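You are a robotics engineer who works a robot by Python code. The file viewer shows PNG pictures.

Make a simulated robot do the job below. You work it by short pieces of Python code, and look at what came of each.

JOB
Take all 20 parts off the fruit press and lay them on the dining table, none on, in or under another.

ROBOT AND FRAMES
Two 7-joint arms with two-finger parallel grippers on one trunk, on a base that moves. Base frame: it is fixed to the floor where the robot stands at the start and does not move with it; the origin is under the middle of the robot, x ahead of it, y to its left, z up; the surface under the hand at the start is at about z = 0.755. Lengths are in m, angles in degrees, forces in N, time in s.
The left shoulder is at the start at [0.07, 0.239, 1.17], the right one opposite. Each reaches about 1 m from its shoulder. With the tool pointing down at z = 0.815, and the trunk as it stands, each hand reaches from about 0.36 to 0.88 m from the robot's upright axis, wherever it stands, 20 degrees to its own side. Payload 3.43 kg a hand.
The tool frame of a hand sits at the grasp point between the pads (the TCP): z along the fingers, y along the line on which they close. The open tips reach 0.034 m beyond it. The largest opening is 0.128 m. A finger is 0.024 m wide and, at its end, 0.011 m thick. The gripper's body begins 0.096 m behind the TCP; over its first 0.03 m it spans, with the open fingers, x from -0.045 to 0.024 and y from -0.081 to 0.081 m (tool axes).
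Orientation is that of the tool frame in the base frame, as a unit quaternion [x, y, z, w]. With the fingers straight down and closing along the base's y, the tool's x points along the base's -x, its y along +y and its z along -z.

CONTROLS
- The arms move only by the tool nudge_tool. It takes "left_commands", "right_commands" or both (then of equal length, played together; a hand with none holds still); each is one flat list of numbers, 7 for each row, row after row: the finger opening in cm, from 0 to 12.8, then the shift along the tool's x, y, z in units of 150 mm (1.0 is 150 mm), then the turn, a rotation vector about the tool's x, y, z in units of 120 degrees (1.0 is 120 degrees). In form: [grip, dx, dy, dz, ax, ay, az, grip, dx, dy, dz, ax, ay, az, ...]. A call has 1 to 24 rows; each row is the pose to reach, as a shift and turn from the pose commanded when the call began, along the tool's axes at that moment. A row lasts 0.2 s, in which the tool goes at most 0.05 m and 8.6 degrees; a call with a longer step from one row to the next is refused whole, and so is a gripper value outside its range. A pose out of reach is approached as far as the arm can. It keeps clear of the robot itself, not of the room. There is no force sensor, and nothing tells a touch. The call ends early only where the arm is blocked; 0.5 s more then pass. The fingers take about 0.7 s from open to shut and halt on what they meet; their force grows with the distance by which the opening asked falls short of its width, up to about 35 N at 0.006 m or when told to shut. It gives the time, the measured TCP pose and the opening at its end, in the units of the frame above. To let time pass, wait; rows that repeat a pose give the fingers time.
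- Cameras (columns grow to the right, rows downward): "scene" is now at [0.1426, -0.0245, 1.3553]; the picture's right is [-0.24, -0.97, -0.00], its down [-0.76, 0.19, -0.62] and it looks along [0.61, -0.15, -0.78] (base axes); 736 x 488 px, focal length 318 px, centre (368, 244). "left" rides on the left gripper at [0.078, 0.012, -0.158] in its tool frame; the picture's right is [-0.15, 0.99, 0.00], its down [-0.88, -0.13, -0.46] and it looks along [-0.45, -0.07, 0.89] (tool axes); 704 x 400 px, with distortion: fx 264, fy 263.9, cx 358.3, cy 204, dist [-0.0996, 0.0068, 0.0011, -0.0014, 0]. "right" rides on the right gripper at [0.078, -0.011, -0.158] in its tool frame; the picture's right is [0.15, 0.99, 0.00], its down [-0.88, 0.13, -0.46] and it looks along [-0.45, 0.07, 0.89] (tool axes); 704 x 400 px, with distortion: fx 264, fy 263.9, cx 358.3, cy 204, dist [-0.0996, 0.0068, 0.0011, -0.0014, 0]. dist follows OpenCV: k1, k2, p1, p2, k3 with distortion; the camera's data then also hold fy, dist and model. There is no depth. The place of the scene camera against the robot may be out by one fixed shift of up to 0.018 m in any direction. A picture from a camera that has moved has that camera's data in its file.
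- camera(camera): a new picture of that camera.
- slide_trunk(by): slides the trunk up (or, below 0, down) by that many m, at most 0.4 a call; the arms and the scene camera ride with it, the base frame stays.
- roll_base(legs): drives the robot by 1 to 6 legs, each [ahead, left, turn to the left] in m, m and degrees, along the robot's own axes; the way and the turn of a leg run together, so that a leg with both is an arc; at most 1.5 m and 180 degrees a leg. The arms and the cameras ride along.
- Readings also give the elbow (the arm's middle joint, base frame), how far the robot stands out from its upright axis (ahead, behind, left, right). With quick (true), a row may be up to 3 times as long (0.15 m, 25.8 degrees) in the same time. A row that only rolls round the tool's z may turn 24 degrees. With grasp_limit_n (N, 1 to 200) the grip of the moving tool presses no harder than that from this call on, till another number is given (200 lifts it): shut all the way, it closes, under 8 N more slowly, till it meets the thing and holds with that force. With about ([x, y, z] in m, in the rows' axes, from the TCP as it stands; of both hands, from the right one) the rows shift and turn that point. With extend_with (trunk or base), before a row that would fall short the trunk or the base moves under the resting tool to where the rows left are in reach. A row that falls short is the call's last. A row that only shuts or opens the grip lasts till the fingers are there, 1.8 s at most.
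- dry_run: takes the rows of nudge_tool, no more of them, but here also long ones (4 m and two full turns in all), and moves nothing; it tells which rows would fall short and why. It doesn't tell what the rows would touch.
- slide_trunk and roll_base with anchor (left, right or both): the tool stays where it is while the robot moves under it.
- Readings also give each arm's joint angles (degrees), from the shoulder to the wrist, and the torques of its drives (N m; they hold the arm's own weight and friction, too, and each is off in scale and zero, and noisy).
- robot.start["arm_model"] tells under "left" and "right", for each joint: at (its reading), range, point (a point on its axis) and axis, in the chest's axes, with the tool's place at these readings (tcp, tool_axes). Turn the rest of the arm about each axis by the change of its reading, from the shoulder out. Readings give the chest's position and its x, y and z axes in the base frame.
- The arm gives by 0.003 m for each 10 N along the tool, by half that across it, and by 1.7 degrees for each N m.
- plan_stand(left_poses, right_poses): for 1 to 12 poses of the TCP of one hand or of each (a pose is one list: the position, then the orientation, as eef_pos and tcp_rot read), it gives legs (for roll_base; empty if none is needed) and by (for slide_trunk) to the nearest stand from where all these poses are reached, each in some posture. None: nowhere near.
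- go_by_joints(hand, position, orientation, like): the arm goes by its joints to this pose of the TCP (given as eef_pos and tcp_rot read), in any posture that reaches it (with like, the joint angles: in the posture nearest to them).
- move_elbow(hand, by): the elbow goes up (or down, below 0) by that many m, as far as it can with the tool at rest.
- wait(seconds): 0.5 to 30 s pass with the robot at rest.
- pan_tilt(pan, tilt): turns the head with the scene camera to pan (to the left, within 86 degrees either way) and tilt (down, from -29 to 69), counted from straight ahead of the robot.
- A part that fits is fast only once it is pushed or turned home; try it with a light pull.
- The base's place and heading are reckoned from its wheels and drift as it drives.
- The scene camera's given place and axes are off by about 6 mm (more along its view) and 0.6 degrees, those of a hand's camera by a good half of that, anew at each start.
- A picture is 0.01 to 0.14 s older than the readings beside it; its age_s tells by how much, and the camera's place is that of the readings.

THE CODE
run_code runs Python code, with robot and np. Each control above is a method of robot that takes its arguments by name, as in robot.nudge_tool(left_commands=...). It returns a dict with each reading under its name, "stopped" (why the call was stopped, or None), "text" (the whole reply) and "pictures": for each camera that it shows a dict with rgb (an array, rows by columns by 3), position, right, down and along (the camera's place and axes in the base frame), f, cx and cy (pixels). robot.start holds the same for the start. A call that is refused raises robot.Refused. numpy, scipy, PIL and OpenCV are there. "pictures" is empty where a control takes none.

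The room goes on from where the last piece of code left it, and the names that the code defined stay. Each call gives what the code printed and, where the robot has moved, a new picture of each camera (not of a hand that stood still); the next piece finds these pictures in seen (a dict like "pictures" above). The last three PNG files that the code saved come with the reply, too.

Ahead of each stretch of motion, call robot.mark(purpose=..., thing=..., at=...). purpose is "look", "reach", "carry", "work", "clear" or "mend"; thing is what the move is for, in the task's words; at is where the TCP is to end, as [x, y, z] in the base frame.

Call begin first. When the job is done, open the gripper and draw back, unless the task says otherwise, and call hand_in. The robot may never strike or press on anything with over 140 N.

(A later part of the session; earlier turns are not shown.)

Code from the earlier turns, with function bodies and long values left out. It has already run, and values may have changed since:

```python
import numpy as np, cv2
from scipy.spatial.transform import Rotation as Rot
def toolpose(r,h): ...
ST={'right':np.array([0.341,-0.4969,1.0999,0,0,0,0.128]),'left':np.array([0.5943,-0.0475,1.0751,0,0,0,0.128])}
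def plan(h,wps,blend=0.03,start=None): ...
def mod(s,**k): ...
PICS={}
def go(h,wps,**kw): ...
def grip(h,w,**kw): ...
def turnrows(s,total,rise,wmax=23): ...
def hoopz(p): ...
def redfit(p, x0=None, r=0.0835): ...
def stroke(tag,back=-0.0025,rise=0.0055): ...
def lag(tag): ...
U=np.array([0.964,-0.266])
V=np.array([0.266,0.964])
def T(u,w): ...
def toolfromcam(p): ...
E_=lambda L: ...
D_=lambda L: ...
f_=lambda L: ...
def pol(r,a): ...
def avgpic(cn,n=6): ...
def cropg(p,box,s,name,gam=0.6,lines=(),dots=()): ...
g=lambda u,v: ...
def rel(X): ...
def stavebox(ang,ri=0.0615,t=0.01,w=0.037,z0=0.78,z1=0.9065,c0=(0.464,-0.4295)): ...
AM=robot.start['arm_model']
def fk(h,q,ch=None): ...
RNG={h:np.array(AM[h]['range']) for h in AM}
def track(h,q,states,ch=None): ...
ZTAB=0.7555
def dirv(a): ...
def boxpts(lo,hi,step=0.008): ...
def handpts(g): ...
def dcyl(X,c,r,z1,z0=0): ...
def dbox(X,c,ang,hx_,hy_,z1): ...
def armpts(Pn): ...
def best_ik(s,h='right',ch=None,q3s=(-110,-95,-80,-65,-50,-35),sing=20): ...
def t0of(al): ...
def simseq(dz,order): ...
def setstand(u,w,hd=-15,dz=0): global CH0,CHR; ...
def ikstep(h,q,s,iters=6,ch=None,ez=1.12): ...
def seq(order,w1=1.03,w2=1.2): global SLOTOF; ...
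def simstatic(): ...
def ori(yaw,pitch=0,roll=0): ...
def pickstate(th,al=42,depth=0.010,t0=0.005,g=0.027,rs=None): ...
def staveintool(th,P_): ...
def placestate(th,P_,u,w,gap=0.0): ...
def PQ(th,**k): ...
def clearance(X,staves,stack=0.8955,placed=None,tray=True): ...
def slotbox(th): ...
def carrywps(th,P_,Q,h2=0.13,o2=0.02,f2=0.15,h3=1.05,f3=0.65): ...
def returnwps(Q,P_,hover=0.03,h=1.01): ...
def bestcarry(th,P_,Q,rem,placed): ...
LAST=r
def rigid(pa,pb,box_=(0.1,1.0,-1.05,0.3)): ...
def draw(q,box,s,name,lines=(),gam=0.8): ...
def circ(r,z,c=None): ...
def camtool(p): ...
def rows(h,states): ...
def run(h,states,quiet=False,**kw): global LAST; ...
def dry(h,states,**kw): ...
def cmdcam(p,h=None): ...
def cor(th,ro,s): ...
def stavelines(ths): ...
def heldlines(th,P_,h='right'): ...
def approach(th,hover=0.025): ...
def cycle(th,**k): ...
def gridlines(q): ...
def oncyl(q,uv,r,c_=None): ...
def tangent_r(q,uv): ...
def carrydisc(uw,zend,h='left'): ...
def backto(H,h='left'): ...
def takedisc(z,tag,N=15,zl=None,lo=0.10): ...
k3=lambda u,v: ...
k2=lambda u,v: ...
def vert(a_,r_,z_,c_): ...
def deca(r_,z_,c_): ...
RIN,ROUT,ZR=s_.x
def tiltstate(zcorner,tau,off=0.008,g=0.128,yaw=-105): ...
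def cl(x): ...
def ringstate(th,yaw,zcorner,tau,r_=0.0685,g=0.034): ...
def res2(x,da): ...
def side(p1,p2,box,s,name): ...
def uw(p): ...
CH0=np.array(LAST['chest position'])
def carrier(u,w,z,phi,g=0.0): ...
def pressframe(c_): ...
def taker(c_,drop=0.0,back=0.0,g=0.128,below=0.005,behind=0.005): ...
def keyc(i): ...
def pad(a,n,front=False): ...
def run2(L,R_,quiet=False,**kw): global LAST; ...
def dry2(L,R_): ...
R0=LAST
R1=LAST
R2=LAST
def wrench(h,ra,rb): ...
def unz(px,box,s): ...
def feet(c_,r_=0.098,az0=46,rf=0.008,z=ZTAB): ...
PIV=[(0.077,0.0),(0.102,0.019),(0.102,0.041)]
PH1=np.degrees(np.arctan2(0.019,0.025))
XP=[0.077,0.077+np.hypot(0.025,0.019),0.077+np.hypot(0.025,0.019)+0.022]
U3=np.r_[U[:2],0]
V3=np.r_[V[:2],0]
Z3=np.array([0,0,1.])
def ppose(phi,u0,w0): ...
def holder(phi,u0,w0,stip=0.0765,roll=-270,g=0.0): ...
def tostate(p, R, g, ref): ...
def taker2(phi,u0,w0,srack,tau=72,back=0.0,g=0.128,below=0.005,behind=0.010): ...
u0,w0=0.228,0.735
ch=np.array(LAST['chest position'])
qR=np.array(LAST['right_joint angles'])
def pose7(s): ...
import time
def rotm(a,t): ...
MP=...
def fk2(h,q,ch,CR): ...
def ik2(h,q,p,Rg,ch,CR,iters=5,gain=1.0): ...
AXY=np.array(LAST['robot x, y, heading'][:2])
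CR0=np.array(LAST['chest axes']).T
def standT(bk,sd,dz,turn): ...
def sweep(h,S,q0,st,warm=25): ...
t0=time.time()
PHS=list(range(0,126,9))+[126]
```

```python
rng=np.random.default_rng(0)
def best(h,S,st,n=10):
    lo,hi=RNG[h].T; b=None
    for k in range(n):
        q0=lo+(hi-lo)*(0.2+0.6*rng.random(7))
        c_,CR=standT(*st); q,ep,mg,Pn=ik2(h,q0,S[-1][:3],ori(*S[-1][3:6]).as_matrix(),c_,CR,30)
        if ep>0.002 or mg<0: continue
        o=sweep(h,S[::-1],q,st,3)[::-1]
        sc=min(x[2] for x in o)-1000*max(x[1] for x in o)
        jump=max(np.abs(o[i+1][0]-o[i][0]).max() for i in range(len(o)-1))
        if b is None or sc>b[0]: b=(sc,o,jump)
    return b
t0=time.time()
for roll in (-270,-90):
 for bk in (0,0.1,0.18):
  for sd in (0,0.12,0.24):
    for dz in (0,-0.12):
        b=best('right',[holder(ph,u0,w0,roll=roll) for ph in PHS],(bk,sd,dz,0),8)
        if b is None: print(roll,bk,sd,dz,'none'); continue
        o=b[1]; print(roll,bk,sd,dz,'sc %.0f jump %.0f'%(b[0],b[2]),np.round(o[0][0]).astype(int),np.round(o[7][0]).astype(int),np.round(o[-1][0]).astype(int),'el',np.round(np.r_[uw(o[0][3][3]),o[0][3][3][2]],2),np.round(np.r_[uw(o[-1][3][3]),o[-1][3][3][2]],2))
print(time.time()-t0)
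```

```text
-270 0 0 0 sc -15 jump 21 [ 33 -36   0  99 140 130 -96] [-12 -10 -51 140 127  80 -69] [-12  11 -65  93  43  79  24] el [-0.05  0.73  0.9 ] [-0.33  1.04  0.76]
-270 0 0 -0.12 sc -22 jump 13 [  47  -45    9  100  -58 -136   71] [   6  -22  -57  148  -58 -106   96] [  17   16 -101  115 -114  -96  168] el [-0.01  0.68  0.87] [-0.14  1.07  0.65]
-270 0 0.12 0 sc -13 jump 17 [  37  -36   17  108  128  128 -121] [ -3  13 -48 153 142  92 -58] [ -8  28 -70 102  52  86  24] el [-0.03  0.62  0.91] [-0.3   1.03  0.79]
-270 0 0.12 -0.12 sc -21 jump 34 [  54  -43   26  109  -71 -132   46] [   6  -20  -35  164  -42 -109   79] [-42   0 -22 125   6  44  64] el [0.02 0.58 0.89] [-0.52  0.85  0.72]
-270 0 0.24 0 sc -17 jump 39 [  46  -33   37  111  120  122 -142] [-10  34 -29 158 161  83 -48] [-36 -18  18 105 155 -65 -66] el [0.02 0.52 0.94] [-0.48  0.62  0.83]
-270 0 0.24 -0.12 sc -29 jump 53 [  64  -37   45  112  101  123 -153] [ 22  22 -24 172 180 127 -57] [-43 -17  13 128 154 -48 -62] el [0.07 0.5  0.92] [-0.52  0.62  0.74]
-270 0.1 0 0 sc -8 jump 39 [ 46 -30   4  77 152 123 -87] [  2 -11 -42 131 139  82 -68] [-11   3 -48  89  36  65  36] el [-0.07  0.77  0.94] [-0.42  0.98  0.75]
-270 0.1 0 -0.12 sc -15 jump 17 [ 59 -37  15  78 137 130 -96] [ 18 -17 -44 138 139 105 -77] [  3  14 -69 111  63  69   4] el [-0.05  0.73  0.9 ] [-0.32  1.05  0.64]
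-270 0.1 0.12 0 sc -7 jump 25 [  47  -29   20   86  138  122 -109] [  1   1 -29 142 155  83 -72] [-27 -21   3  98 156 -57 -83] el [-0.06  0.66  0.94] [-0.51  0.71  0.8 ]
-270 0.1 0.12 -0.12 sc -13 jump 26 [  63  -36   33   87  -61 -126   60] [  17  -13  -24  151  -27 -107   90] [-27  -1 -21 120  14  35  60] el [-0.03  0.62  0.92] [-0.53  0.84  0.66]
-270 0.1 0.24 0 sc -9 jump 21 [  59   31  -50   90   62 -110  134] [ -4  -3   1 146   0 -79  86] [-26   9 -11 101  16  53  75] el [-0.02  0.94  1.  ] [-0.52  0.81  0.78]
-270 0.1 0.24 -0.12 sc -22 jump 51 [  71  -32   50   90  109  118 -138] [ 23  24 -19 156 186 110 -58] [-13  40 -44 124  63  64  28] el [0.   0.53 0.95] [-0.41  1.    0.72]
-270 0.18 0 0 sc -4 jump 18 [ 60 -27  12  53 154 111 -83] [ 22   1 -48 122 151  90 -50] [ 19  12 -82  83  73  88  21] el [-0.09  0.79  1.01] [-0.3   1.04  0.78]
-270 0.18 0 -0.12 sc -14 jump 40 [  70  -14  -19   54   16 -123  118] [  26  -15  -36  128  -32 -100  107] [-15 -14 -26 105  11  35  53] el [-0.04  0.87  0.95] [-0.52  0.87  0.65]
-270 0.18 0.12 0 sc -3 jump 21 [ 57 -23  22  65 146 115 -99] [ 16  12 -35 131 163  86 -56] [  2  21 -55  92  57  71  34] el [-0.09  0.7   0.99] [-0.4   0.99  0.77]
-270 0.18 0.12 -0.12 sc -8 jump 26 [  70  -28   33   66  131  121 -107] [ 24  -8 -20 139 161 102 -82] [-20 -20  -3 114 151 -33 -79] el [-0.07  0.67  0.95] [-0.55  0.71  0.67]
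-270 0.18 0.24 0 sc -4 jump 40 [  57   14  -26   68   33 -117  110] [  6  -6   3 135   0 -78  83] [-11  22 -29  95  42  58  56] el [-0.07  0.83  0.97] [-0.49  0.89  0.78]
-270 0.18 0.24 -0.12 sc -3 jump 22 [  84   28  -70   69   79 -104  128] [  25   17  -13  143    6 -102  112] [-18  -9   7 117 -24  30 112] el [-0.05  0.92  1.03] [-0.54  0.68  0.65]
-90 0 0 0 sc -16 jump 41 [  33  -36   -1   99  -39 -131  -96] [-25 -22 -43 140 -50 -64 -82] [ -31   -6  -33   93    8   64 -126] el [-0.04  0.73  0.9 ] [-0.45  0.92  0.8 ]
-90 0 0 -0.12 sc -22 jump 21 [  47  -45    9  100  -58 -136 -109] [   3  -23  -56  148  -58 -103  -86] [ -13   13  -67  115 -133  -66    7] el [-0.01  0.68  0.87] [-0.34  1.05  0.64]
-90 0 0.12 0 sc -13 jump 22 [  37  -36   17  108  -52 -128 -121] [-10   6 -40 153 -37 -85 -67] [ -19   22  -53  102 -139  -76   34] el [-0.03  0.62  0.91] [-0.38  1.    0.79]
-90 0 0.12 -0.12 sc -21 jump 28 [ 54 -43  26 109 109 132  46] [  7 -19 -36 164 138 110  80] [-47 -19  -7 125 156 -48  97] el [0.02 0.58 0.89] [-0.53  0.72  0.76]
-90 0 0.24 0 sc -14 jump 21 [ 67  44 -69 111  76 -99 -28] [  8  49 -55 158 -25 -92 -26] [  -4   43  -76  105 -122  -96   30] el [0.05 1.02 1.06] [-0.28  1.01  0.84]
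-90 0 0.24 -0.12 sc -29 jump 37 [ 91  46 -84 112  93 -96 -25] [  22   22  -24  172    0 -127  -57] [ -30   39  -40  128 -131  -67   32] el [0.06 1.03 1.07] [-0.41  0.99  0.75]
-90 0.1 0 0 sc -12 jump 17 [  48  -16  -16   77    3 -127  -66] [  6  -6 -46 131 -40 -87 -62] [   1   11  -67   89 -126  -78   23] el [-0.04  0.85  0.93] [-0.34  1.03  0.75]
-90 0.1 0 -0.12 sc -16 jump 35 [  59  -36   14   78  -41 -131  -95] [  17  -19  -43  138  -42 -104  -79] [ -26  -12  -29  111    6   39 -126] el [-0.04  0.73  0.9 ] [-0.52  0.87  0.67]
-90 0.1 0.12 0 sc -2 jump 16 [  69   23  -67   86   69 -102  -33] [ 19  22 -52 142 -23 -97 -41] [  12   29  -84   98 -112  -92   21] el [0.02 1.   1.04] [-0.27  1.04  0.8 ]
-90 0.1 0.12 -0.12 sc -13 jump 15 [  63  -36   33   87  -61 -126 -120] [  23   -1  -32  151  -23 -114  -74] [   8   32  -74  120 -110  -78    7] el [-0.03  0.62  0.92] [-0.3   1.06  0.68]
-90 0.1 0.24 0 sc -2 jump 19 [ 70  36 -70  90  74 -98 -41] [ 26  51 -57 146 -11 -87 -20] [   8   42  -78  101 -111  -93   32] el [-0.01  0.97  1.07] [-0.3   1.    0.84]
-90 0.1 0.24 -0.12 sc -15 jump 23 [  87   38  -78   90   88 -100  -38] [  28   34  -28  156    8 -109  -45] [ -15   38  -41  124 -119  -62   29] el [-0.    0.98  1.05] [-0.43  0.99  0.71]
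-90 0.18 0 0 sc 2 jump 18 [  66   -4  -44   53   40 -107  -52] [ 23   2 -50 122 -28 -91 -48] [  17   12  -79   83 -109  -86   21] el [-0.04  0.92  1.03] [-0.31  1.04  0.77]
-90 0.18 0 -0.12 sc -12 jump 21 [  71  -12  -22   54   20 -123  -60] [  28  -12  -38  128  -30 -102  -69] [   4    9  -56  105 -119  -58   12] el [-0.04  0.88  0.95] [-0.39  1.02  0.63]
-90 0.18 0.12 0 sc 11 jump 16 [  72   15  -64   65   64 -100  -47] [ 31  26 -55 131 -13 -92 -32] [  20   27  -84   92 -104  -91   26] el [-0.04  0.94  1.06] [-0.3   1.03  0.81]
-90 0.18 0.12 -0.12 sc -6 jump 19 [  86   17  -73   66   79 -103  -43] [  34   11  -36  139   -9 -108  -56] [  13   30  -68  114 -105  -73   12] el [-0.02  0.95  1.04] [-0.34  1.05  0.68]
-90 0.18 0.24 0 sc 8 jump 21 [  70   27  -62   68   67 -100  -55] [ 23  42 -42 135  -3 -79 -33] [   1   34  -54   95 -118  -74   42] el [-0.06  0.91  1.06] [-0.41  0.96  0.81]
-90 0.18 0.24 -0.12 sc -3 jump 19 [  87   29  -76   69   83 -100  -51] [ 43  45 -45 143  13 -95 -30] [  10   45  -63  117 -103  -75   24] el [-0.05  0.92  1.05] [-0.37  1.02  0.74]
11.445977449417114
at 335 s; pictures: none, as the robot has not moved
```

```python
t0=time.time(); RES=[]
for roll in (-270,-90):
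 for turn in (-20,0,25):
  for bk in (0.15,0.22,0.29):
   for sd in (0.05,0.15,0.27):
    for dz in (0,0.07):
        st=(bk,sd,dz,turn)
        b=best('right',[holder(ph,u0,w0,roll=roll) for ph in PHS],st,5)
        if b is not None: RES.append((b[0],roll,st,b))
RES.sort(key=lambda x:-x[0])
print(time.time()-t0)
for sc,roll,st,b in RES[:30]:
    o=b[1]; bl=best('left',[taker2(ph,u0,w0,0.0685) for ph in range(0,91,10)],st,6)
    print(roll,st,'sc %.0f j %.0f'%(b[0],b[2]),np.round(o[0][0]).astype(int),np.round(o[7][0]).astype(int),np.round(o[-1][0]).astype(int),'L',None if bl is None else ('%.0f'%bl[0],np.round(bl[1][0][0]).astype(int),np.round(bl[1][-1][0]).astype(int)))
```

```text
22.539814949035645
-90 (0.15, 0.27, 0.07, -20) sc 23 j 23 [ 75   0 -80  42  72 -85 -68] [ 43  34 -75 120  -6 -65 -21] [  23   24  -85   73 -114  -83   53] L ('36', array([ 38,  13, -30,  63, -87,  54, -73]), array([  18,   24,  -50,  100, -117,    4, -125]))
-90 (0.22, 0.27, 0.07, 0) sc 22 j 20 [ 73  23 -74  50  72 -86 -65] [ 36  51 -66 122  -8 -66 -12] [  18   34  -77   75 -105  -92   51] L None
-90 (0.29, 0.27, 0.07, 25) sc 20 j 18 [ 56  51 -45  57  64 -92 -68] [ -7  73 -26 124 -12 -62   5] [  -7   41  -41   76 -107  -92   55] L None
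-90 (0.22, 0.05, 0.07, 0) sc 19 j 25 [ 69  -2 -53  36  48 -92 -60] [ 31  18 -60 114 -20 -83 -28] [  24   12  -88   67 -101  -95   36] L ('-0', array([ 59,   5, -54,  22, 124, -73,  76]), array([ 21,  20, -36,  87, 114, -40,   4]))
-90 (0.29, 0.15, 0.07, 25) sc 19 j 18 [ 58  41 -45  59  58 -95 -59] [  8  53 -32 125 -12 -76 -14] [   3   34  -53   77 -105  -94   43] L None
-90 (0.15, 0.27, 0, -20) sc 16 j 21 [ 83   2 -87  48  83 -87 -65] [ 58  36 -84 126   1 -72 -15] [  33   30  -98   89 -102  -86   42] L ('34', array([ 38,  12, -24,  73,  83, -60, 119]), array([ 13,  18, -37, 110,  51, -21,  64]))
-90 (0.15, 0.15, 0.07, 0) sc 14 j 17 [ 62  19 -60  72  58 -99 -47] [ 21  32 -56 130 -20 -82 -28] [  12   25  -78   80 -111  -93   37] L ('22', array([ 46,  -1, -33,  44,  95, -67,  93]), array([  7,  -1, -22,  95,  83, -51,  14]))
-90 (0.15, 0.15, 0, -20) sc 13 j 22 [ 78 -10 -75  44  69 -93 -59] [ 46  17 -74 124  -6 -86 -27] [  32   18 -102   87 -101  -89   31] L ('24', array([ 55,  43, -73,  81, 140, -33,  97]), array([ 44,  50, -87, 118, 104,  24,  37]))
-90 (0.15, 0.27, 0.07, 0) sc 12 j 19 [ 65  32 -66  74  67 -93 -54] [ 22  52 -56 132 -13 -70 -16] [   7   36  -69   82 -114  -90   49] L ('9', array([  69,  -14, -135,   18, -148,  -54,   64]), array([  41,   11,  -84,   85, -118,   -8, -109]))
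-90 (0.29, 0.27, 0, 25) sc 12 j 19 [ 61  53 -45  62  65 -99 -66] [ -7  81 -22 131  -3 -66   6] [ -11   48  -39   92 -103  -90   46] L None
-90 (0.15, 0.15, 0.07, -20) sc 11 j 24 [ 71 -12 -70  38  60 -89 -63] [ 37  18 -73 117 -13 -76 -28] [  24   13  -95   71 -108  -88   43] L ('35', array([ 29,  19, -16,  72,  91, -65, 106]), array([ -4,  13, -11, 108,  88, -39,  17]))
-90 (0.29, 0.15, 0, 25) sc 11 j 17 [  65   44  -50   63   64 -100  -55] [ 15  57 -32 132  -4 -84 -16] [   4   42  -56   93 -100  -94   33] L ('-265', array([  85,  -19, -129,   16, -147,  -52,   19]), array([  70,  -16, -118,   46, -140,  -41,  -48]))
-90 (0.22, 0.27, 0.07, 25) sc 10 j 19 [  36   50  -19   79   54 -104  -62] [-19  18  24 134   6 -59 -69] [-17  -7  36  83  -7  63 -76] L None
-270 (0.29, 0.27, 0.07, 25) sc 10 j 18 [  47   39   -9   57   34 -105  101] [ -6  14  28 124  10 -61  98] [-13   2  27  77   4  60  95] L None
-90 (0.22, 0.27, 0, 0) sc 10 j 19 [  67   20  -45   54   50 -104  -69] [ 12  23 -13 129   4 -74 -65] [-10  -7  13  91 -19  48 -72] L ('-119', array([ 59, -13, -39,  11, 104, -60,  79]), array([ 24,  -5, -37,  83,  79, -36,  27]))
-90 (0.22, 0.15, 0.07, 25) sc 9 j 22 [  46   44  -33   80   55 -103  -50] [ -9  34 -11 135 -18 -75 -36] [ -15   22  -27   84 -127  -81   48] L ('-202', array([ 50, -23, -58,  16, 114, -54,  45]), array([ 29, -16, -44,  57, 101, -52,  -3]))
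-90 (0.22, 0.15, 0.07, 0) sc 8 j 21 [  59   -1  -19   47   17 -104  -75] [  4  -7 -10 120 -13 -63 -84] [ -7 -10   0  73  -8  60 -93] L ('-17', array([ 61,  -8, -32,  10, 102, -71,  75]), array([ 16,  -2, -20,  83,  87, -52,  10]))
-270 (0.29, 0.27, 0, 25) sc 8 j 19 [  54   47  -25   61   50 -107  109] [ -3  20  27 131  12 -73 103] [-16   0  29  92   3  48  96] L None
-270 (0.15, 0.27, 0, -20) sc 8 j 21 [  69   -3  -48   48   45 -103  107] [ 14   3 -23 126   3 -75  97] [ -8   5 -20  89   1  46  91] L ('34', array([ 38,  12, -23,  73,  83, -60, 119]), array([ 13,  18, -37, 110,  51, -21,  63]))
-270 (0.15, 0.15, 0.07, -20) sc 7 j 24 [ 65 -16 -46  38  34 -96 110] [  5  -7 -33 117 -15 -63 100] [-10 -12 -14  71 -17  61  92] L ('15', array([  80,   33, -132,   72, -134,  -39,   34]), array([  58,   44, -115,  108,  -86,  -43, -128]))
-90 (0.15, 0.05, 0.07, 0) sc 7 j 15 [  58    4  -48   65   43 -105  -49] [ 17  14 -54 124 -28 -85 -38] [  14   14  -81   74 -112  -93   32] L ('-48', array([  83,    5, -158,   50,   60,   63,  220]), array([ 45,  38, -89,  99,  37,  20, 101]))
-90 (0.15, 0.27, 0, 0) sc 4 j 20 [  64   30  -52   77   61 -106  -55] [  3  18  -8 139   3 -77 -71] [-20  -5   9  98 -12  50 -76] L ('21', array([ 69,  -2, -93,  42, -22,  41, -95]), array([  58,   13, -100,   95,  -68,  -21, -143]))
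-270 (0.22, 0.27, 0, 0) sc 4 j 19 [  64   16  -33   54   38 -108  106] [ 10   8  -2 129   4 -75  97] [-12   3   1  91   2  47  91] L ('-100', array([ 65, -15, -48,  23, -65,  62, -90]), array([  31,    2,  -50,   83,  -92,   24, -150]))
-90 (0.22, 0.27, 0, 25) sc 3 j 20 [  45   57  -29   82   64 -105  -57] [-12  17  29 141  12 -74 -75] [-24  -4  28  98   3  51 -84] L ('-233', array([ 64, -44, -64,   8, 133, -57,  34]), array([ 40, -20, -70,  57, 121, -29,   0]))
-90 (0.15, 0.27, 0.07, 25) sc 3 j 22 [ 31  63 -30  95  68 -95 -47] [-40  54   1 141 -22 -65 -11] [ -30   26  -17   87 -130  -85   58] L ('-233', array([  53,  -51, -150,    2, -166,  -58,   57]), array([  53,  -16, -110,   63, -136,  -22,  -75]))
-270 (0.15, 0.27, 0.07, 0) sc 2 j 19 [  49   19  -28   74   36 -112  111] [ -5   5   1 132   4 -64  92] [-17   3  -1  82   4  61  90] L ('7', array([ 56, -15, -41,  18, -74,  59, -99]), array([  12,   -6,  -35,   85, -100,   37, -165]))
-270 (0.22, 0.05, 0, 25) sc 2 j 38 [  63  -15   52   79  124  111 -113] [  5   8  -9 138 155  87 -63] [-16   5 -15  96  37  61  44] L ('-187', array([ 58, -14, -54,  15, 109, -67,  71]), array([ 27, -12, -30,  73,  88, -65,  14]))
-90 (0.22, 0.15, 0, 25) sc 2 j 18 [  56   50  -45   83   67 -103  -44] [ -1  43 -15 142 -11 -88 -33] [ -14   32  -36   99 -116  -83   34] L ('-252', array([ 53, -22, -71,  15, 111, -52,  59]), array([ 33, -12, -51,  69,  99, -45,  12]))
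-90 (0.15, 0.15, 0.07, 25) sc 1 j 25 [  38   49  -32   96   60 -104  -39] [-18  26  -9 143 -24 -75 -41] [ -24   17  -22   88 -136  -80   50] L ('-289', array([  49,  -46, -150,   -5, -166,  -83,   81]), array([  59,   -2, -112,   75, -135,  -26,  -74]))
-90 (0.22, 0.15, 0, 0) sc 1 j 19 [  63    1  -23   52   23 -111  -72] [ 11  -5 -13 127 -13 -76 -82] [-11 -10  -3  89  -7  48 -93] L ('11', array([ 64,  -7, -30,  15,  99, -72,  82]), array([ 17,  -1, -21,  93,  80, -53,  25]))
at 335 s; pictures: none, as the robot has not moved
```

```python
def branches(h,S,st,n=10):
    lo,hi=RNG[h].T; B={}
    c_,CR=standT(*st)
    for k in range(n):
        q0=lo+(hi-lo)*(0.2+0.6*rng.random(7))
        q,ep,mg,Pn=ik2(h,q0,S[0][:3],ori(*S[0][3:6]).as_matrix(),c_,CR,25)
        if ep>0.002 or mg<0: continue
        key=int(np.sign(q[5]))
        if key in B: continue
        o=sweep(h,S,q,st,3)
        sc=min(x[2] for x in o)-1000*max(x[1] for x in o)
        jump=max(np.abs(o[i+1][0]-o[i][0]).max() for i in range(len(o)-1))
        B[key]=(sc,o,jump)
        if len(B)==2: break
    return B
t0=time.time(); RES=[]
PH2=list(range(0,136,9))
for roll in (-270,-90):
 for turn in (-30,-50,-70):
  for bk in (0.03,0.10,0.18):
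   for sd in (0.2,0.32,0.44,0.56):
    for dz in (0,0.07):
        st=(bk,sd,dz,turn)
        for key,b in branches('right',[holder(ph,u0,w0,roll=roll) for ph in PH2],st,6).items(): RES.append((b[0],roll,st,b))
RES.sort(key=lambda x:-x[0])
print(time.time()-t0)
for sc,roll,st,b in RES[:30]:
    o=b[1]; bl=best('left',[taker2(ph,u0,w0,0.0685) for ph in range(0,91,10)],st,4)
    print(roll,st,'sc %.0f j %.0f'%(b[0],b[2]),np.round(o[0][0]).astype(int),np.round(o[7][0]).astype(int),np.round(o[-1][0]).astype(int),'L',None if bl is None else ('%.0f'%bl[0],np.round(bl[1][0][0]).astype(int),np.round(bl[1][-1][0]).astype(int)))
```

```text
14.967303991317749
-90 (0.03, 0.56, 0.07, -30) sc 23 j 21 [ 79  16 -91  46  85 -80 -90] [ 44  60 -70 110  14 -24 -35] [ 12  12   3  39 -16  92 -57] L ('20', array([  61,    6,  -91,   54,  -10,    8, -104]), array([  56,    0, -108,   78,  -51,  -51, -152]))
-270 (0.1, 0.44, 0, -30) sc 22 j 24 [ 78   1 -67  38  65 -93  94] [ 44  43 -60 120  19 -50 136] [  2   5  -5  70 -15  69 117] L ('33', array([ 43,  15, -41,  73,  81, -39, 133]), array([ 20,  10, -48, 103,  -6, -20, 117]))
-90 (0.1, 0.44, 0.07, -30) sc 21 j 28 [  84   -2 -114   31  107  -73  -88] [ 63  45 -96 113  -5 -41  -8] [  23   21  -72   47 -132  -92   86] L ('32', array([ 48,  18, -61,  64, 111, -24, 113]), array([ 17,   9, -47,  93, -14,  -9, 122]))
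-90 (0.03, 0.44, 0.07, -30) sc 19 j 20 [ 66  11 -64  63  59 -96 -76] [ 28  48 -56 123   9 -43 -43] [ -1   4   2  58 -19  84 -61] L ('25', array([ 29,   8, -31,  78,  69, -42, 129]), array([  6,   2, -41,  98,   5, -12,  90]))
-270 (0.1, 0.32, 0.07, -30) sc 17 j 29 [ 75  -5 -83  44  74 -85 108] [ 42  33 -74 120  -2 -58 150] [  0  -6  -5  57 -22  80 108] L ('23', array([ 24,   8,  -8,  80,  72, -62, 116]), array([ -3,   4, -19, 107,  65, -26,  30]))
-90 (0.1, 0.32, 0.07, -30) sc 17 j 22 [  87   -6 -116   44  106  -70  -72] [  69   32 -109  120   -9  -61    4] [  27   17  -94   56 -118  -96   67] L ('23', array([ 52,  37, -78,  80, -36,  15, -87]), array([  55,   32, -111,  107,  -65,  -53, -149]))
-90 (0.1, 0.32, 0, -30) sc 16 j 20 [  88   -3 -100   49   94  -81  -68] [  73   34 -102  126    1  -64   -3] [  29   25  -93   76 -118  -88   57] L ('26', array([ 41,  34, -50,  89,  93, -31, 134]), array([ 16,  28, -51, 117, -19, -20, 138]))
-270 (0.1, 0.32, 0, -30) sc 16 j 29 [ 78  -3 -76  49  71 -93 110] [ 48  33 -72 126   6 -66 149] [ -6  -6  -5  77 -25  67 114] L ('23', array([ 26,   9,  -6,  89,  68, -67, 127]), array([ -2,   2, -18, 117,  48, -34,  49]))
-90 (0.03, 0.32, 0.07, -30) sc 14 j 21 [ 75   7 -88  70  76 -85 -57] [ 51  40 -92 130 -11 -63 -12] [  17   24  -84   66 -129  -93   66] L ('28', array([ 25,  26, -38,  93,  80, -35, 133]), array([ -1,  17, -41, 113,  -3, -11, 104]))
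-270 (0.03, 0.32, 0.07, -30) sc 14 j 32 [ 76   7 -89  70  77 -84 123] [ 37  39 -75 130  -7 -61 152] [ -8  -3  -3  66 -22  81 111] L ('19', array([ 16,   6,  -9,  93,  66, -61, 122]), array([-12,  -1, -21, 113,  59, -26,  28]))
-90 (0.03, 0.44, 0, -30) sc 14 j 36 [ 78  15 -79  66  76 -92 -70] [ 49  54 -73 130  10 -48 -28] [ -5  -2  12  78 -30  74 -49] L ('29', array([ 32,  10, -32,  87,  63, -46, 143]), array([ 13,   6, -49, 108, -14, -24, 116]))
-270 (0.03, 0.44, 0, -30) sc 14 j 18 [  72   13  -66   66   65 -100  107] [ 37  51 -58 130  16 -51 139] [ -6   7  -2  78 -15  70 120] L ('19', array([  68,   27,  -97,   87,   -8,   -4, -101]), array([  70,   11, -122,  108,  -42,  -70, -153]))
-90 (0.03, 0.2, 0.07, -30) sc 14 j 17 [  62   -5  -68   71   54 -101  -54] [ 47  24 -95 130 -15 -80 -15] [  18   15  -95   66 -125  -95   52] L ('19', array([   8,   17,   -3,  101, -103,   63,  -59]), array([ -18,   21,  -23,  122, -107,   14, -152]))
-90 (0.03, 0.56, 0, -30) sc 11 j 18 [  68   12  -44   51   46 -104  -96] [ 23  49 -29 117  44 -44 -76] [  8  30 -33  64  23  77 -75] L ('21', array([  70,   10,  -98,   64,    1,    2, -105]), array([  71,   -2, -120,   88,  -36,  -62, -148]))
-90 (0.03, 0.32, 0, -30) sc 7 j 25 [  67    4  -62   74   59 -106  -61] [ 47  40 -77 137   1 -70 -26] [  12   30  -72   84 -135  -79   62] L ('19', array([ 21,  17, -20, 101,  67, -55, 139]), array([  0,  15, -39, 123,   6, -23,  96]))
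-270 (0.03, 0.32, 0, -30) sc 7 j 29 [ 86   8 -95  74  88 -83 125] [ 47  40 -77 137   1 -70 154] [-14  -4  -3  84 -24  69 117] L ('19', array([ 19,   7,  -8, 101,  62, -67, 133]), array([ -9,   0, -23, 123,  39, -32,  52]))
-90 (0.1, 0.2, 0.07, -30) sc 6 j 22 [ 64 -17 -58  45  45 -96 -69] [ 42  19 -82 120 -10 -72 -25] [  19    9  -87   57 -128  -91   59] L ('26', array([ 16,  24,  -9,  89, -94,  59, -64]), array([  -5,   33,  -32,  116, -110,    3, -137]))
-90 (0.03, 0.2, 0, -30) sc 6 j 18 [  72   -3  -75   74   68 -100  -47] [  64   20 -103  138   -6  -90   -4] [  25   21 -102   85 -119  -92   40] L ('9', array([  11,   18,   -1,  110, -106,   69,  -48]), array([ -17,   17,  -18,  133, -130,   25, -127]))
-90 (0.03, 0.56, 0, -30) sc 5 j 31 [  90   17 -106   51  -79   77   92] [  54   63  -74  117 -157   28  142] [  14   36  -49   64 -143  -82   97] L ('20', array([  71,   10,  -99,   64,    3,    2, -107]), array([  69,   -1, -116,   88,  -38,  -60, -152]))
-270 (0.1, 0.44, 0.07, -30) sc 5 j 35 [ 65 -18  12  31 -19 -95  69] [ 12   5  -8 113  28 -63  72] [ 19  20 -61  47  39  89  89] L ('28', array([ 57,  21, -82,  64, -32,  15, -89]), array([  64,   15, -119,   93,  -54,  -58, -143]))
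-90 (0.1, 0.44, 0, -30) sc 4 j 26 [  67  -17    5   38  -12 -105 -110] [  17    8   -9  120   27  -72 -100] [ 15  27 -54  70  37  75 -96] L ('31', array([ 40,  12, -34,  73,  76, -44, 132]), array([ 18,   8, -44, 103,   2, -20, 105]))
-270 (0.03, 0.56, 0, -30) sc 3 j 18 [  66  -17   33   51  -38 -107   47] [ 21  -4  24 117  37 -91  50] [  8  -2  32  64 136 -85 -35] L ('20', array([  71,   10,  -99,   64,    3,    2, -107]), array([  69,   -1, -115,   88,  -38,  -59, -152]))
-90 (0.1, 0.2, 0, -30) sc 3 j 20 [  64  -20  -43   50   32 -108  -72] [ 48  18 -79 127  -3 -81 -27] [  21   16  -87   77 -125  -82   49] L ('17', array([ 41,  52, -59,  97, 119, -24, 116]), array([  2,  40, -39, 126, -16, -12, 137]))
-270 (0.1, 0.2, 0.07, -30) sc 3 j 48 [  60  -20  -44   45   29 -101  106] [ 30  16 -68 120 -11 -70 140] [ -5 -11 -15  57 -20  80  97] L ('26', array([ 17,  27, -14,  89,  90, -55, 116]), array([ -4,  34, -34, 116,  57,  -2,  57]))
-270 (0.03, 0.44, 0.07, -30) sc 2 j 35 [  50  -19    8   63  -19 -111   62] [  4   7  -2 123  31 -66  70] [ 11  26 -55  58  34  88  88] L ('27', array([ 38,  17, -52,  78,  79, -27, 137]), array([ 13,   8, -52,  98, -36, -15, 140]))
-270 (0.03, 0.56, 0.07, -30) sc 1 j 21 [ 64 -19  44  46 -47 -96  45] [ 15  -4  24 110  39 -82  43] [ 14   3  33  39 136 -98 -47] L ('21', array([  61,    6,  -91,   54,  -14,    8, -101]), array([  60,   -2, -115,   78,  -48,  -55, -147]))
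-270 (0.03, 0.44, 0, -50) sc 0 j 32 [ 82 -23 -82  23  77 -87  85] [ 56  30 -76 115  23 -45 134] [  9   6 -30  65  -8  69 115] L ('21', array([ 16,  17,  -3, 103,  58, -55, 144]), array([ -2,  10, -26, 120, -11, -25, 108]))
-90 (0.03, 0.32, 0, -50) sc 0 j 31 [ 85 -23 -96  43  90 -84 -74] [ 68  20 -99 123   5 -59 -16] [  26   17  -89   74 -133  -77   69] L ('8', array([ 49,  68, -84, 114, -48, -11, -66]), array([  58,   45, -122,  132,  -60,  -83, -162]))
-90 (0.03, 0.44, 0, -50) sc 0 j 32 [ 81 -23 -77  23  71 -88 -95] [ 54  29 -74 115  24 -46 -49] [  8   5 -27  65 -11  70 -63] L ('17', array([ 16,   8,   6, 103,  55, -64, 137]), array([ -7,  -5, -13, 120,  22, -27,  64]))
-90 (0.03, 0.44, 0, -30) sc -0 j 26 [  79   15  -80   66 -103   92  110] [  37   51  -58  130 -164   51  139] [   7   32  -52   78 -144  -76   83] L ('26', array([ 31,   7, -27,  87,  61, -50, 140]), array([ 10,   3, -44, 108,  -2, -23, 101]))
at 335 s; pictures: none, as the robot has not moved
```

```python
def holder2(phi,u0,w0,beta,sg=0.15,flip=1,g=0.0,inn=0.0):
    # pad point 'inn' beyond the TCP lies on the spindle axis at height sg; hand leans beta to the right
    O,er,es=ppose(phi,u0,w0); b=np.radians(beta)
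    zt=V3*np.sin(b)-es*np.cos(b); xt=flip*(V3*np.cos(b)+es*np.sin(b))
    R=Rot.from_matrix(np.c_[xt,np.cross(zt,xt),zt])
    return tostate(O+es*sg-inn*zt,R,g,[0,0,0,-285,-45,-180 if flip>0 else 0])
t0=time.time()
PH2=list(range(0,131,10))
for beta in (25,40,55,70):
    RES=[]
    for flip in (1,-1):
      for bk in (0,0.08,0.16):
        for sd in (0,0.12,0.24):
          for dz in (0,-0.1,-0.2):
            st=(bk,sd,dz,0)
            for key,b in branches('right',[holder2(ph,u0,w0,beta,flip=flip) for ph in PH2],st,4).items(): RES.append((b[0],flip,st,b))
    RES.sort(key=lambda x:-x[0])
    print('beta',beta,time.time()-t0)
    for sc,flip,st,b in RES[:5]+[r_ for r_ in RES if r_[2][0]==0 and r_[2][1]==0][:2]:
        o=b[1]; print(' ',flip,st,'sc %.0f j %.0f'%(b[0],b[2]),np.round(o[0][0]).astype(int),np.round(o[7][0]).astype(int),np.round(o[-1][0]).astype(int))
```

```text
beta 25 6.655784606933594
  -1 (0.16, 0, 0, 0) sc 8 j 19 [ 79  17 -78  70  93 -75 -40] [  60   29 -100  136  -18  -83    4] [  30   22 -105   86 -108  -87   22]
  -1 (0.16, 0.24, 0, 0) sc 5 j 24 [ 65  34 -49  73  83 -94 -59] [  5  61 -34 139  -1 -39 -26] [-17   2  12  89 -31  68 -64]
  1 (0.16, 0.12, 0, 0) sc 3 j 31 [  92   30 -104   75  115  -62  127] [ 23  45 -56 141 -10 -60 155] [-18  -5   2  90 -34  62 106]
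  -1 (0.16, 0, -0.1, 0) sc -1 j 20 [ 85  17 -72  70  95 -83 -37] [ 75  27 -99 144  -3 -92   7] [  39   26 -110  106 -101  -85    8]
  -1 (0.08, 0, 0, 0) sc -1 j 21 [  93   24 -103   90  104  -56  -28] [  68   20 -121  145  -24 -104   17] [  26   23 -109   92 -112  -90   14]
  -1 (0, 0, 0, 0) sc -10 j 26 [ 80  29 -86 107  87 -67 -13] [  50   17 -117  151  -39 -113   -2] [  16   24 -108   94 -120  -89   10]
  1 (0, 0, 0, 0) sc -11 j 29 [  94   28 -104  107   95  -53  167] [ 12  22 -78 151 -40 -84 144] [  29   17 -128   94 -109 -105  183]
beta 40 13.925387382507324
  1 (0.16, 0.24, 0, 0) sc 13 j 22 [ 67  40 -59  69 -75  81 -67] [   3   65  -29  131 -151   16  -51] [   2   48  -55   89 -151  -67 -113]
  -1 (0.16, 0.24, 0, 0) sc 13 j 16 [ 60  35 -43  69  93 -90 -66] [ -1  61 -23 131  41 -18 -63] [-12  36 -25  89   4  61 -92]
  -1 (0.16, 0, 0, 0) sc 10 j 38 [ 65  18 -55  72  87 -78 -47] [ 30  35 -64 134  -4 -51 -29] [-16  -5  -9  91 -47  57 -72]
  1 (0.16, 0.12, 0, 0) sc 8 j 16 [ 56  22 -34  73  79 -93 124] [  7  40 -29 136  26 -40 119] [-11  24 -27  93  -7  52  87]
  -1 (0.16, 0.12, 0, 0) sc 8 j 21 [  51   11  -13   74 -119  107  119] [   2   30  -18  136 -143   47  102] [   6   39  -62   93 -147  -58   55]
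  -1 (0, 0, 0, 0) sc -9 j 19 [ 116   17 -145  109    8   12   84] [  63   25 -129  151  -40  -93   13] [  25   29 -115  101 -118  -79    9]
  1 (0, 0, 0, 0) sc -14 j 48 [ 101   31 -120  109  -68   27  -30] [ -24    2  -26  151 -164   58  -99] [  -5   31  -71  101 -149  -55 -146]
beta 55 21.052947521209717
  -1 (0.16, 0.12, 0, 0) sc 17 j 17 [ 56  28 -41  70 100 -80 -64] [ 13  49 -35 127  63 -24 -88] [  16   46  -71   95   27   53 -119]
  1 (0.16, 0.12, 0, 0) sc 17 j 15 [  86   36 -106   70  -27   51  -86] [  81   57 -125  127  -66  -28 -122] [  41   46 -110   95 -127  -67 -138]
  -1 (0.16, 0, 0, 0) sc 16 j 17 [ 49   5 -17  71  70 -93 -59] [ 11  23 -30 128  45 -44 -87] [  14   33  -68   95   25   41 -123]
  -1 (0.16, 0.24, -0.1, 0) sc 14 j 28 [ 80  45 -76  67 -47  75 105] [ 32  78 -50 129 -45   9  41] [-16  27   4 106 -38  60 -47]
  1 (0.16, 0.12, 0, 0) sc 13 j 28 [  48   12   -8   70   72 -102  114] [  2  26  -9 127  71 -51  73] [-13   8   2  95 125 -68 -54]
  1 (0, 0, 0, 0) sc -4 j 18 [  35   17  -27  108 -104   87  -37] [  -9   25  -34  147 -152   45  -82] [   3   38  -78  107 -149  -45 -145]
  -1 (0, 0, 0, 0) sc -4 j 15 [ 106   28 -137  108   24   15   59] [  56   42 -115  147  -41  -56   11] [  27   37 -112  107 -123  -61   14]
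beta 70 28.50071907043457
  1 (0.16, 0.24, 0, 0) sc 30 j 14 [ 54  35 -40  55 121 -85  95] [  4  46  -8 109 121 -54  38] [ -8  22   7  88 127 -83 -47]
  -1 (0.16, 0, 0, 0) sc 25 j 15 [  86   25 -115   67    5   45   72] [ 51  46 -84 119 -32  -2  17] [ -2  20 -29  97 -52  48 -57]
  -1 (0.16, 0.24, -0.1, 0) sc 25 j 21 [ 86  46 -98  63 -15  70  85] [ 52  77 -72 118  -7  30   5] [  8  64 -47 105   3  53 -84]
  -1 (0.08, 0.24, 0, 0) sc 24 j 15 [ 48  48 -49  78 -49  72  98] [ -9  61 -13 120 -42  39  21] [-20  30   1  97 -44  76 -56]
  1 (0.08, 0.24, 0, 0) sc 24 j 15 [ 39  39 -25  78 115 -84 107] [-11  39   7 120 114 -61  42] [-18  18  14  97 125 -87 -46]
  1 (0, 0, 0, 0) sc 4 j 14 [  93   36 -126  105   27   22 -133] [  56   49 -109  140  -52  -28 -155] [  29   43 -105  112 -132  -42 -155]
  1 (0, 0, 0, 0) sc 4 j 12 [ 45  36 -54 105 105 -48 129] [ 14  46 -57 140  34 -20 112] [ -2  40 -62 112  -4  30  71]
at 335 s; pictures: none, as the robot has not moved
```

```python
def wr(h,ra,rb):
    # change of the wrench that the hand exerts at the TCP (u,v,z axes), from the drive torques
    J,dt=wrench(h,ra,rb); Wt=np.diag(1/np.array([1.0,1.0,0.8,0.6,0.2,0.2,0.15]))
    x=np.linalg.lstsq(Wt@J,Wt@dt,rcond=None)[0]; B=np.array([U3,V3,Z3]); return np.round(B@x[:3],1),np.round(B@x[3:],2)
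def lag(h,r=None):
    r=r or LAST; t,R=toolpose(r,h); B=np.array([U3,V3,Z3])
    return np.round(B@(t-ST[h][:3])*1000,1),np.round(B@(Rot.from_matrix(R)*ori(*ST[h][3:6]).inv()).as_rotvec(degrees=True),2)
s=ST['right']; d_=np.r_[V3*0.013,0,0,0,0]; A=s+d_; B_=mod(s+d_/0.013*0.0225,dz=-0.0105)
robot.mark(purpose='mend',thing='fruit press, back to its place',at=B_[:3].tolist())
run('right',plan('right',[(A,0.004)])); R3=LAST; print(wr('right',R0,R3),lag('right'))
run('right',plan('right',[(mod(A,dz=-0.0105)+d_*0.2,0.004),(B_,0.003)])); R4=LAST; print(wr('right',R0,R4),lag('right'))
print('ref',wr('right',R0,R1),wr('right',R0,R2))
PICS['g2']={'right':avgpic('right'),'scene':avgpic('scene')}
side(PICS['g1']['scene'],PICS['g2']['scene'],(240,170,390,330),5,'b.png')
```

```text
right t 336.3 cmd [   0.4565   -0.4351    0.888  -285.        0.      -90.        0.    ] err mm [ 0.9 -2.2 -8.6] deg [0.14 0.21 0.05] w 0.0159 
   q [83.5, 16.9, -90.8, 101.9, -96.8, 88.6, 84.8] tq [39.08, -2.08, 22.15, 2.45, 0.57, -0.21, -0.22] stop None
(array([ 3.6,  3.6, 28.8]), array([-0.49,  1.39,  0.2 ])) (array([ 1.4, -1.9, -8.6]), array([0.08, 0.24, 0.05]))
right t 338.3 cmd [   0.459    -0.426     0.8775 -285.        0.      -90.        0.    ] err mm [ 2.  -1.6  2.6] deg [-0.11  0.01 -0.06] w 0.016 
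   q [83.5, 15.4, -90.8, 100.4, -97.0, 88.7, 85.0] tq [26.09, 0.69, 13.22, 3.38, -0.39, -0.51, -0.39] stop None
(array([-3.3, -4.5,  2.1]), array([ 1.69, -1.19,  0.38])) (array([ 2.3, -1.1,  2.6]), array([-0.11, -0.02, -0.06]))
ref (array([ 0.7,  1.1, -0.2]), array([-0.07,  0.36,  0.16])) (array([ 0.8,  0.2, 34.2]), array([0.29, 0.31, 0.11]))
at 338 s; pictures: scene, right, b.png
```

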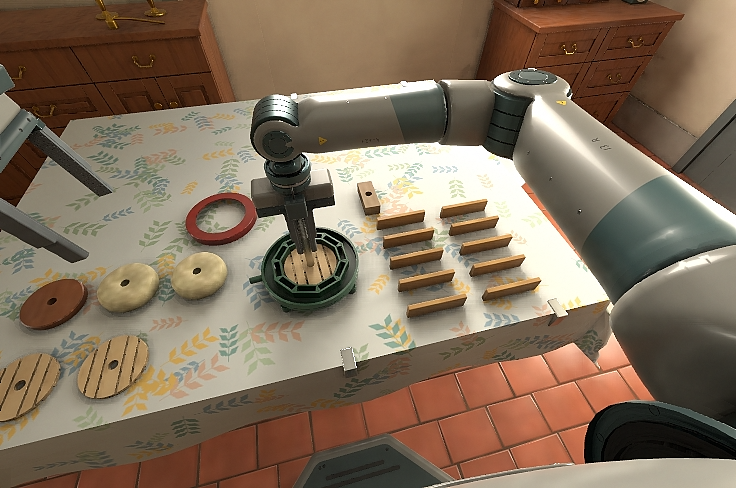

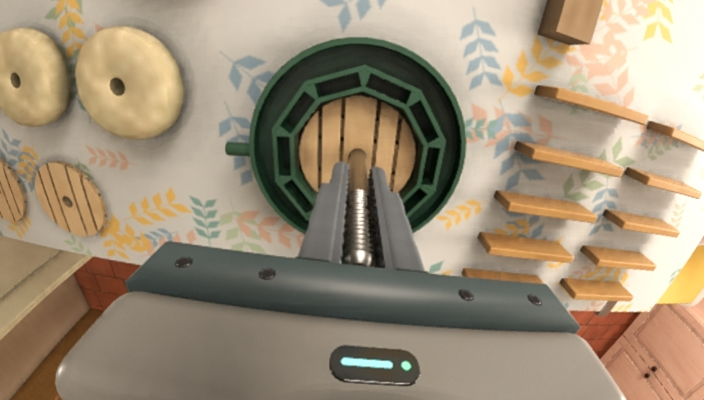

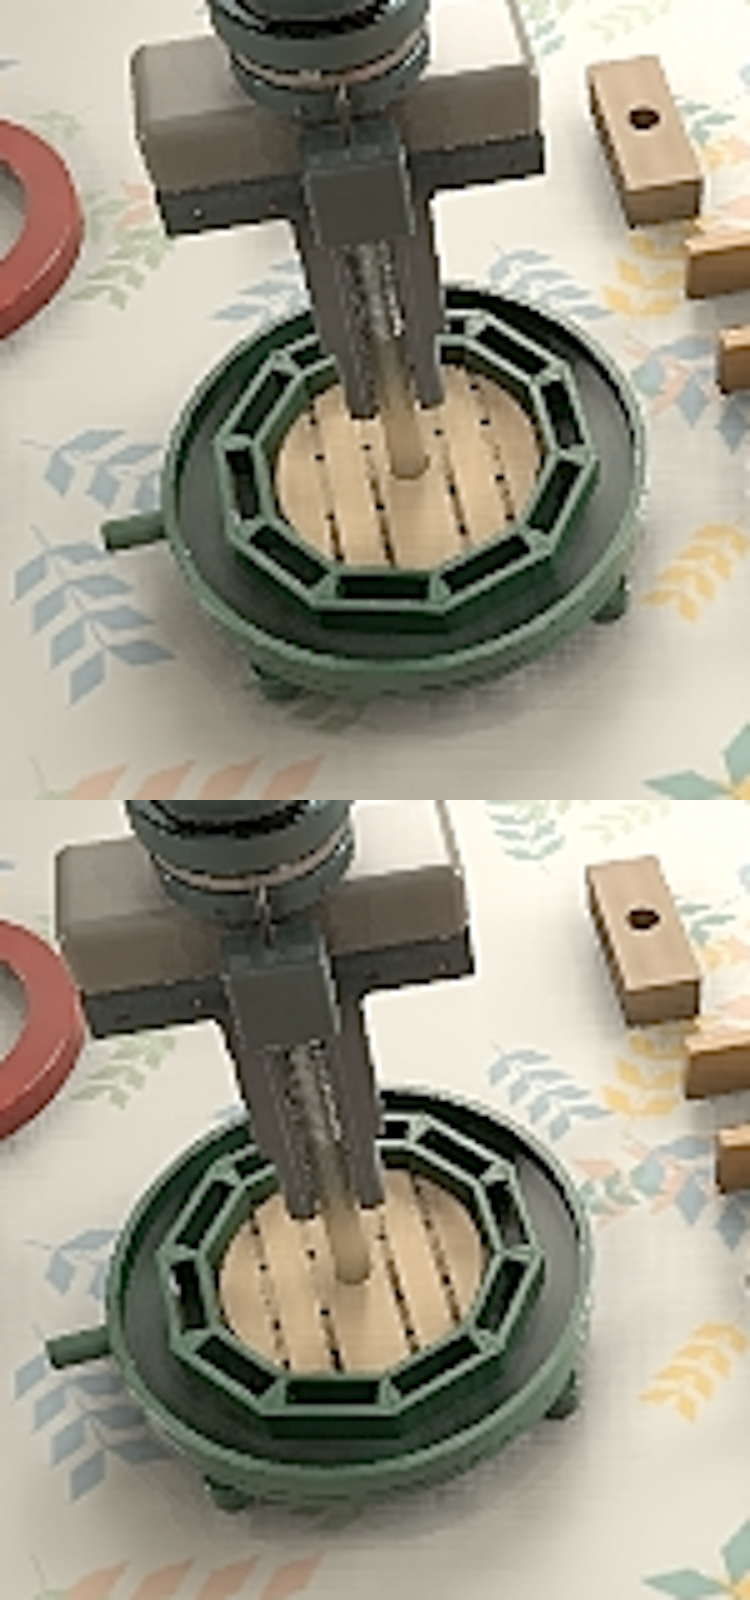

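```python
q=cmdcam(PICS['g2']['right'])
c=ST['right'][:2]+[0.0015,-0.0005]
def decr(r_,z_,c_,da): return np.array([vert(-15+da+36*i,r_,z_,np.array(c_[:2])) for i in range(11)])
q['position']=q['position']+[0,0,0.0026]
draw(q,(215,25,480,240),5,'a.png',[decr(0.0622,ZR,c,4),decr(0.0817,ZR,c,4),circ(0.102,0.7965,c)])
def taker2(phi,u0,w0,srack,tau=72,back=0.0,g=0.128,below=0.005,behind=0.010,gam=0,flip=1):
    O,er,es=ppose(phi,u0,w0); a=np.radians(tau); b_=V3*np.cos(np.radians(gam))-er*np.sin(np.radians(gam))
    zt=-b_*np.sin(a)-es*np.cos(a); xt=-b_*np.cos(a)+es*np.sin(a)
    corner=O+es*(srack-below)-b_*behind
    p=corner+0.012*xt-(0.034+back)*zt
    R=Rot.from_matrix(np.c_[flip*xt,np.cross(zt,flip*xt),zt])
    return tostate(p,R,g,[0,0,0,-105,-63,-180])
u0,w0=0.221,0.732
t0=time.time(); RES=[]
PH2=list(range(0,136,9)); SR=[holder(ph,u0,w0,roll=-90) for ph in PH2]
for turn in (0,-10,-20,-30):
  for bk in (0.08,0.13,0.18,0.23):
   for sd in (0.1,0.17,0.24,0.31,0.38):
    for dz in (0.03,0.07,0.11):
        st=(bk,sd,dz,turn)
        o=sweep('right',SR,[75,10,-75,50,72,-88,-62],st,15)
        sc=min(x[2] for x in o)-1000*max(x[1] for x in o); RES.append((sc,st,o))
RES.sort(key=lambda x:-x[0]); print(time.time()-t0)
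for sc,st,o in RES[:25]:
    SL=[taker2(ph,u0,w0,0.0685,tau=65) for ph in range(0,91,10)]
    B=branches('left',SL,st,6)
    print(st,'sc %.0f'%sc,np.round(o[0][0]).astype(int),np.round(o[7][0]).astype(int),np.round(o[-1][0]).astype(int),[('%.0f'%b[0],'j6',round(b[1][0][0][5]),round(b[1][-1][0][5]),'j4',round(b[1][0][0][3])) for k,b in B.items()])
```

```text
15.337729215621948
(0.13, 0.38, 0.07, -20) sc 23 [ 75  12 -80  50  74 -85 -73] [ 45  49 -77 121  -4 -52 -17] [  15   24  -65   57 -132  -90   76] [('18', 'j6', -24, 59, 'j4', 58), ('6', 'j6', 32, 11, 'j4', 58)]
(0.08, 0.38, 0.07, -30) sc 23 [ 75   4 -83  53  74 -85 -72] [ 47  42 -80 121  -3 -51 -22] [  16   21  -68   58 -138  -88   79] [('21', 'j6', 3, -72, 'j4', 81), ('25', 'j6', -64, -12, 'j4', 81)]
(0.23, 0.31, 0.03, -10) sc 22 [ 80   5 -77  24  75 -85 -81] [ 54  47 -79 118   0 -62 -12] [  22   26  -73   64 -118  -90   62] []
(0.18, 0.38, 0.07, -10) sc 22 [ 74  20 -78  47  75 -85 -74] [ 43  57 -73 120  -6 -52 -11] [  14   28  -62   56 -126  -93   74] []
(0.23, 0.38, 0.03, 0) sc 21 [ 77  30 -76  46  77 -87 -75] [ 45  67 -72 122  -2 -53  -6] [  13   38  -62   67 -115  -94   67] []
(0.23, 0.24, 0.03, -10) sc 21 [ 80   0 -78  26  75 -86 -75] [ 59  39 -87 119  -1 -71  -7] [  26   22  -84   64 -111  -94   54] [('15', 'j6', -73, -16, 'j4', 31), ('20', 'j6', 67, 9, 'j4', 31)]
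(0.13, 0.31, 0.07, -20) sc 21 [ 75   8 -82  54  74 -86 -65] [ 50  42 -86 123  -8 -63 -11] [  19   22  -79   60 -124  -94   65] [('26', 'j6', 19, -59, 'j4', 69)]
(0.18, 0.38, 0.03, -20) sc 20 [ 80  -1 -78  22  75 -85 -87] [ 52  45 -76 117   5 -53 -21] [  18   24  -62   62 -132  -83   75] [('5', 'j6', -31, 15, 'j4', 48), ('21', 'j6', 30, -57, 'j4', 48)]
(0.18, 0.31, 0.03, -20) sc 20 [ 79  -3 -79  31  75 -86 -78] [ 57  39 -84 119   0 -63 -14] [  23   22  -78   65 -122  -88   63] [('8', 'j6', -29, 15, 'j4', 61), ('19', 'j6', 28, -45, 'j4', 61)]
(0.08, 0.31, 0.07, -30) sc 20 [ 74   0 -84  56  74 -86 -64] [ 52  35 -90 124  -8 -62 -15] [  20   19  -83   61 -128  -92   67] [('-17', 'j6', -89, -118, 'j4', 89), ('9', 'j6', 52, 14, 'j4', 89)]
(0.18, 0.38, 0.03, -10) sc 20 [ 77  22 -78  50  77 -87 -72] [ 49  58 -76 124  -1 -55 -12] [  15   33  -65   68 -122  -90   68] [('7', 'j6', -46, 11, 'j4', 17), ('11', 'j6', 46, -45, 'j4', 17)]
(0.08, 0.38, 0.11, -30) sc 19 [ 72   2 -83  49  72 -83 -74] [ 42  41 -78 117  -7 -47 -22] [  18   15  -69   41 -138  -96   84] [('-190', 'j6', -16, -1, 'j4', 76), ('22', 'j6', 6, -68, 'j4', 76)]
(0.18, 0.31, 0.07, -10) sc 19 [ 74  16 -79  51  74 -85 -67] [ 48  49 -82 122  -8 -63  -7] [  18   25  -74   59 -119  -96   64] [('21', 'j6', -50, -4, 'j4', 34), ('24', 'j6', 42, -48, 'j4', 34)]
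(0.13, 0.38, 0.03, -20) sc 19 [ 78  13 -81  53  77 -88 -71] [ 51  50 -79 125   0 -56 -17] [  15   30  -66   69 -129  -86   70] [('7', 'j6', 62, 19, 'j4', 64), ('20', 'j6', -63, -16, 'j4', 64)]
(0.23, 0.38, 0.07, 0) sc 19 [ 74  29 -75  43  75 -84 -77] [ 39  65 -69 118  -7 -51  -4] [  13   31  -59   54 -120  -96   74] []
(0.23, 0.31, 0.03, 0) sc 18 [ 77  27 -77  50  77 -88 -68] [ 51  60 -79 125  -3 -64  -4] [  17   35  -72   70 -112  -97   57] []
(0.08, 0.38, 0.03, -30) sc 18 [ 78   5 -83  56  77 -88 -70] [ 53  43 -82 125   2 -55 -22] [  16   26  -69   70 -135  -83   74] [('15', 'j6', 1, -71, 'j4', 86)]
(0.13, 0.38, 0.11, -20) sc 18 [ 72  10 -80  46  73 -82 -75] [ 40  47 -75 116  -9 -49 -16] [  16   17  -63   40 -134  -97   83] [('20', 'j6', 29, -58, 'j4', 51), ('18', 'j6', -58, -3, 'j4', 51)]
(0.08, 0.31, 0.11, -30) sc 18 [ 71  -1 -84  53  71 -83 -66] [ 46  34 -88 119 -12 -58 -15] [  18   13  -81   46 -131  -97   74] [('22', 'j6', -73, -5, 'j4', 84), ('14', 'j6', 7, -56, 'j4', 84)]
(0.18, 0.31, 0.07, -20) sc 18 [ 77  -5 -79  24  74 -83 -81] [ 51  38 -82 116  -4 -59 -15] [  22   17  -76   52 -125  -92   70] [('18', 'j6', 57, 8, 'j4', 54), ('38', 'j6', -44, -7, 'j4', 54)]
(0.08, 0.24, 0.07, -30) sc 18 [ 74  -5 -85  57  73 -86 -58] [ 56  26 -99 125 -11 -73  -8] [  22   15  -95   62 -121  -95   57] [('22', 'j6', -8, 67, 'j4', 95), ('9', 'j6', 26, 11, 'j4', 95)]
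(0.13, 0.24, 0.07, -20) sc 18 [ 74   3 -83  54  74 -86 -59] [ 56  32 -95 124 -10 -74  -5] [  22   17  -90   61 -118  -97   56] [('15', 'j6', 48, 9, 'j4', 76), ('31', 'j6', -37, -8, 'j4', 76)]
(0.13, 0.38, 0.07, -10) sc 17 [ 72  29 -79  66  75 -86 -64] [ 40  61 -75 127 -11 -55  -7] [  10   32  -65   63 -125  -96   70] [('19', 'j6', -34, 52, 'j4', 40)]
(0.13, 0.17, 0.03, -20) sc 17 [ 78  -3 -84  55  76 -88 -53] [  67   21 -104  126   -4  -87    3] [  26   15  -98   71 -113  -97   43] [('22', 'j6', 62, 13, 'j4', 86), ('-13', 'j6', -96, -128, 'j4', 86)]
(0.08, 0.38, 0.11, -20) sc 17 [ 70  19 -81  65  72 -83 -65] [ 37  52 -76 123 -14 -51 -13] [  12   22  -65   49 -134  -98   79] [('6', 'j6', 35, 6, 'j4', 64), ('9', 'j6', -68, -5, 'j4', 64)]
at 338 s; pictures: a.png
```

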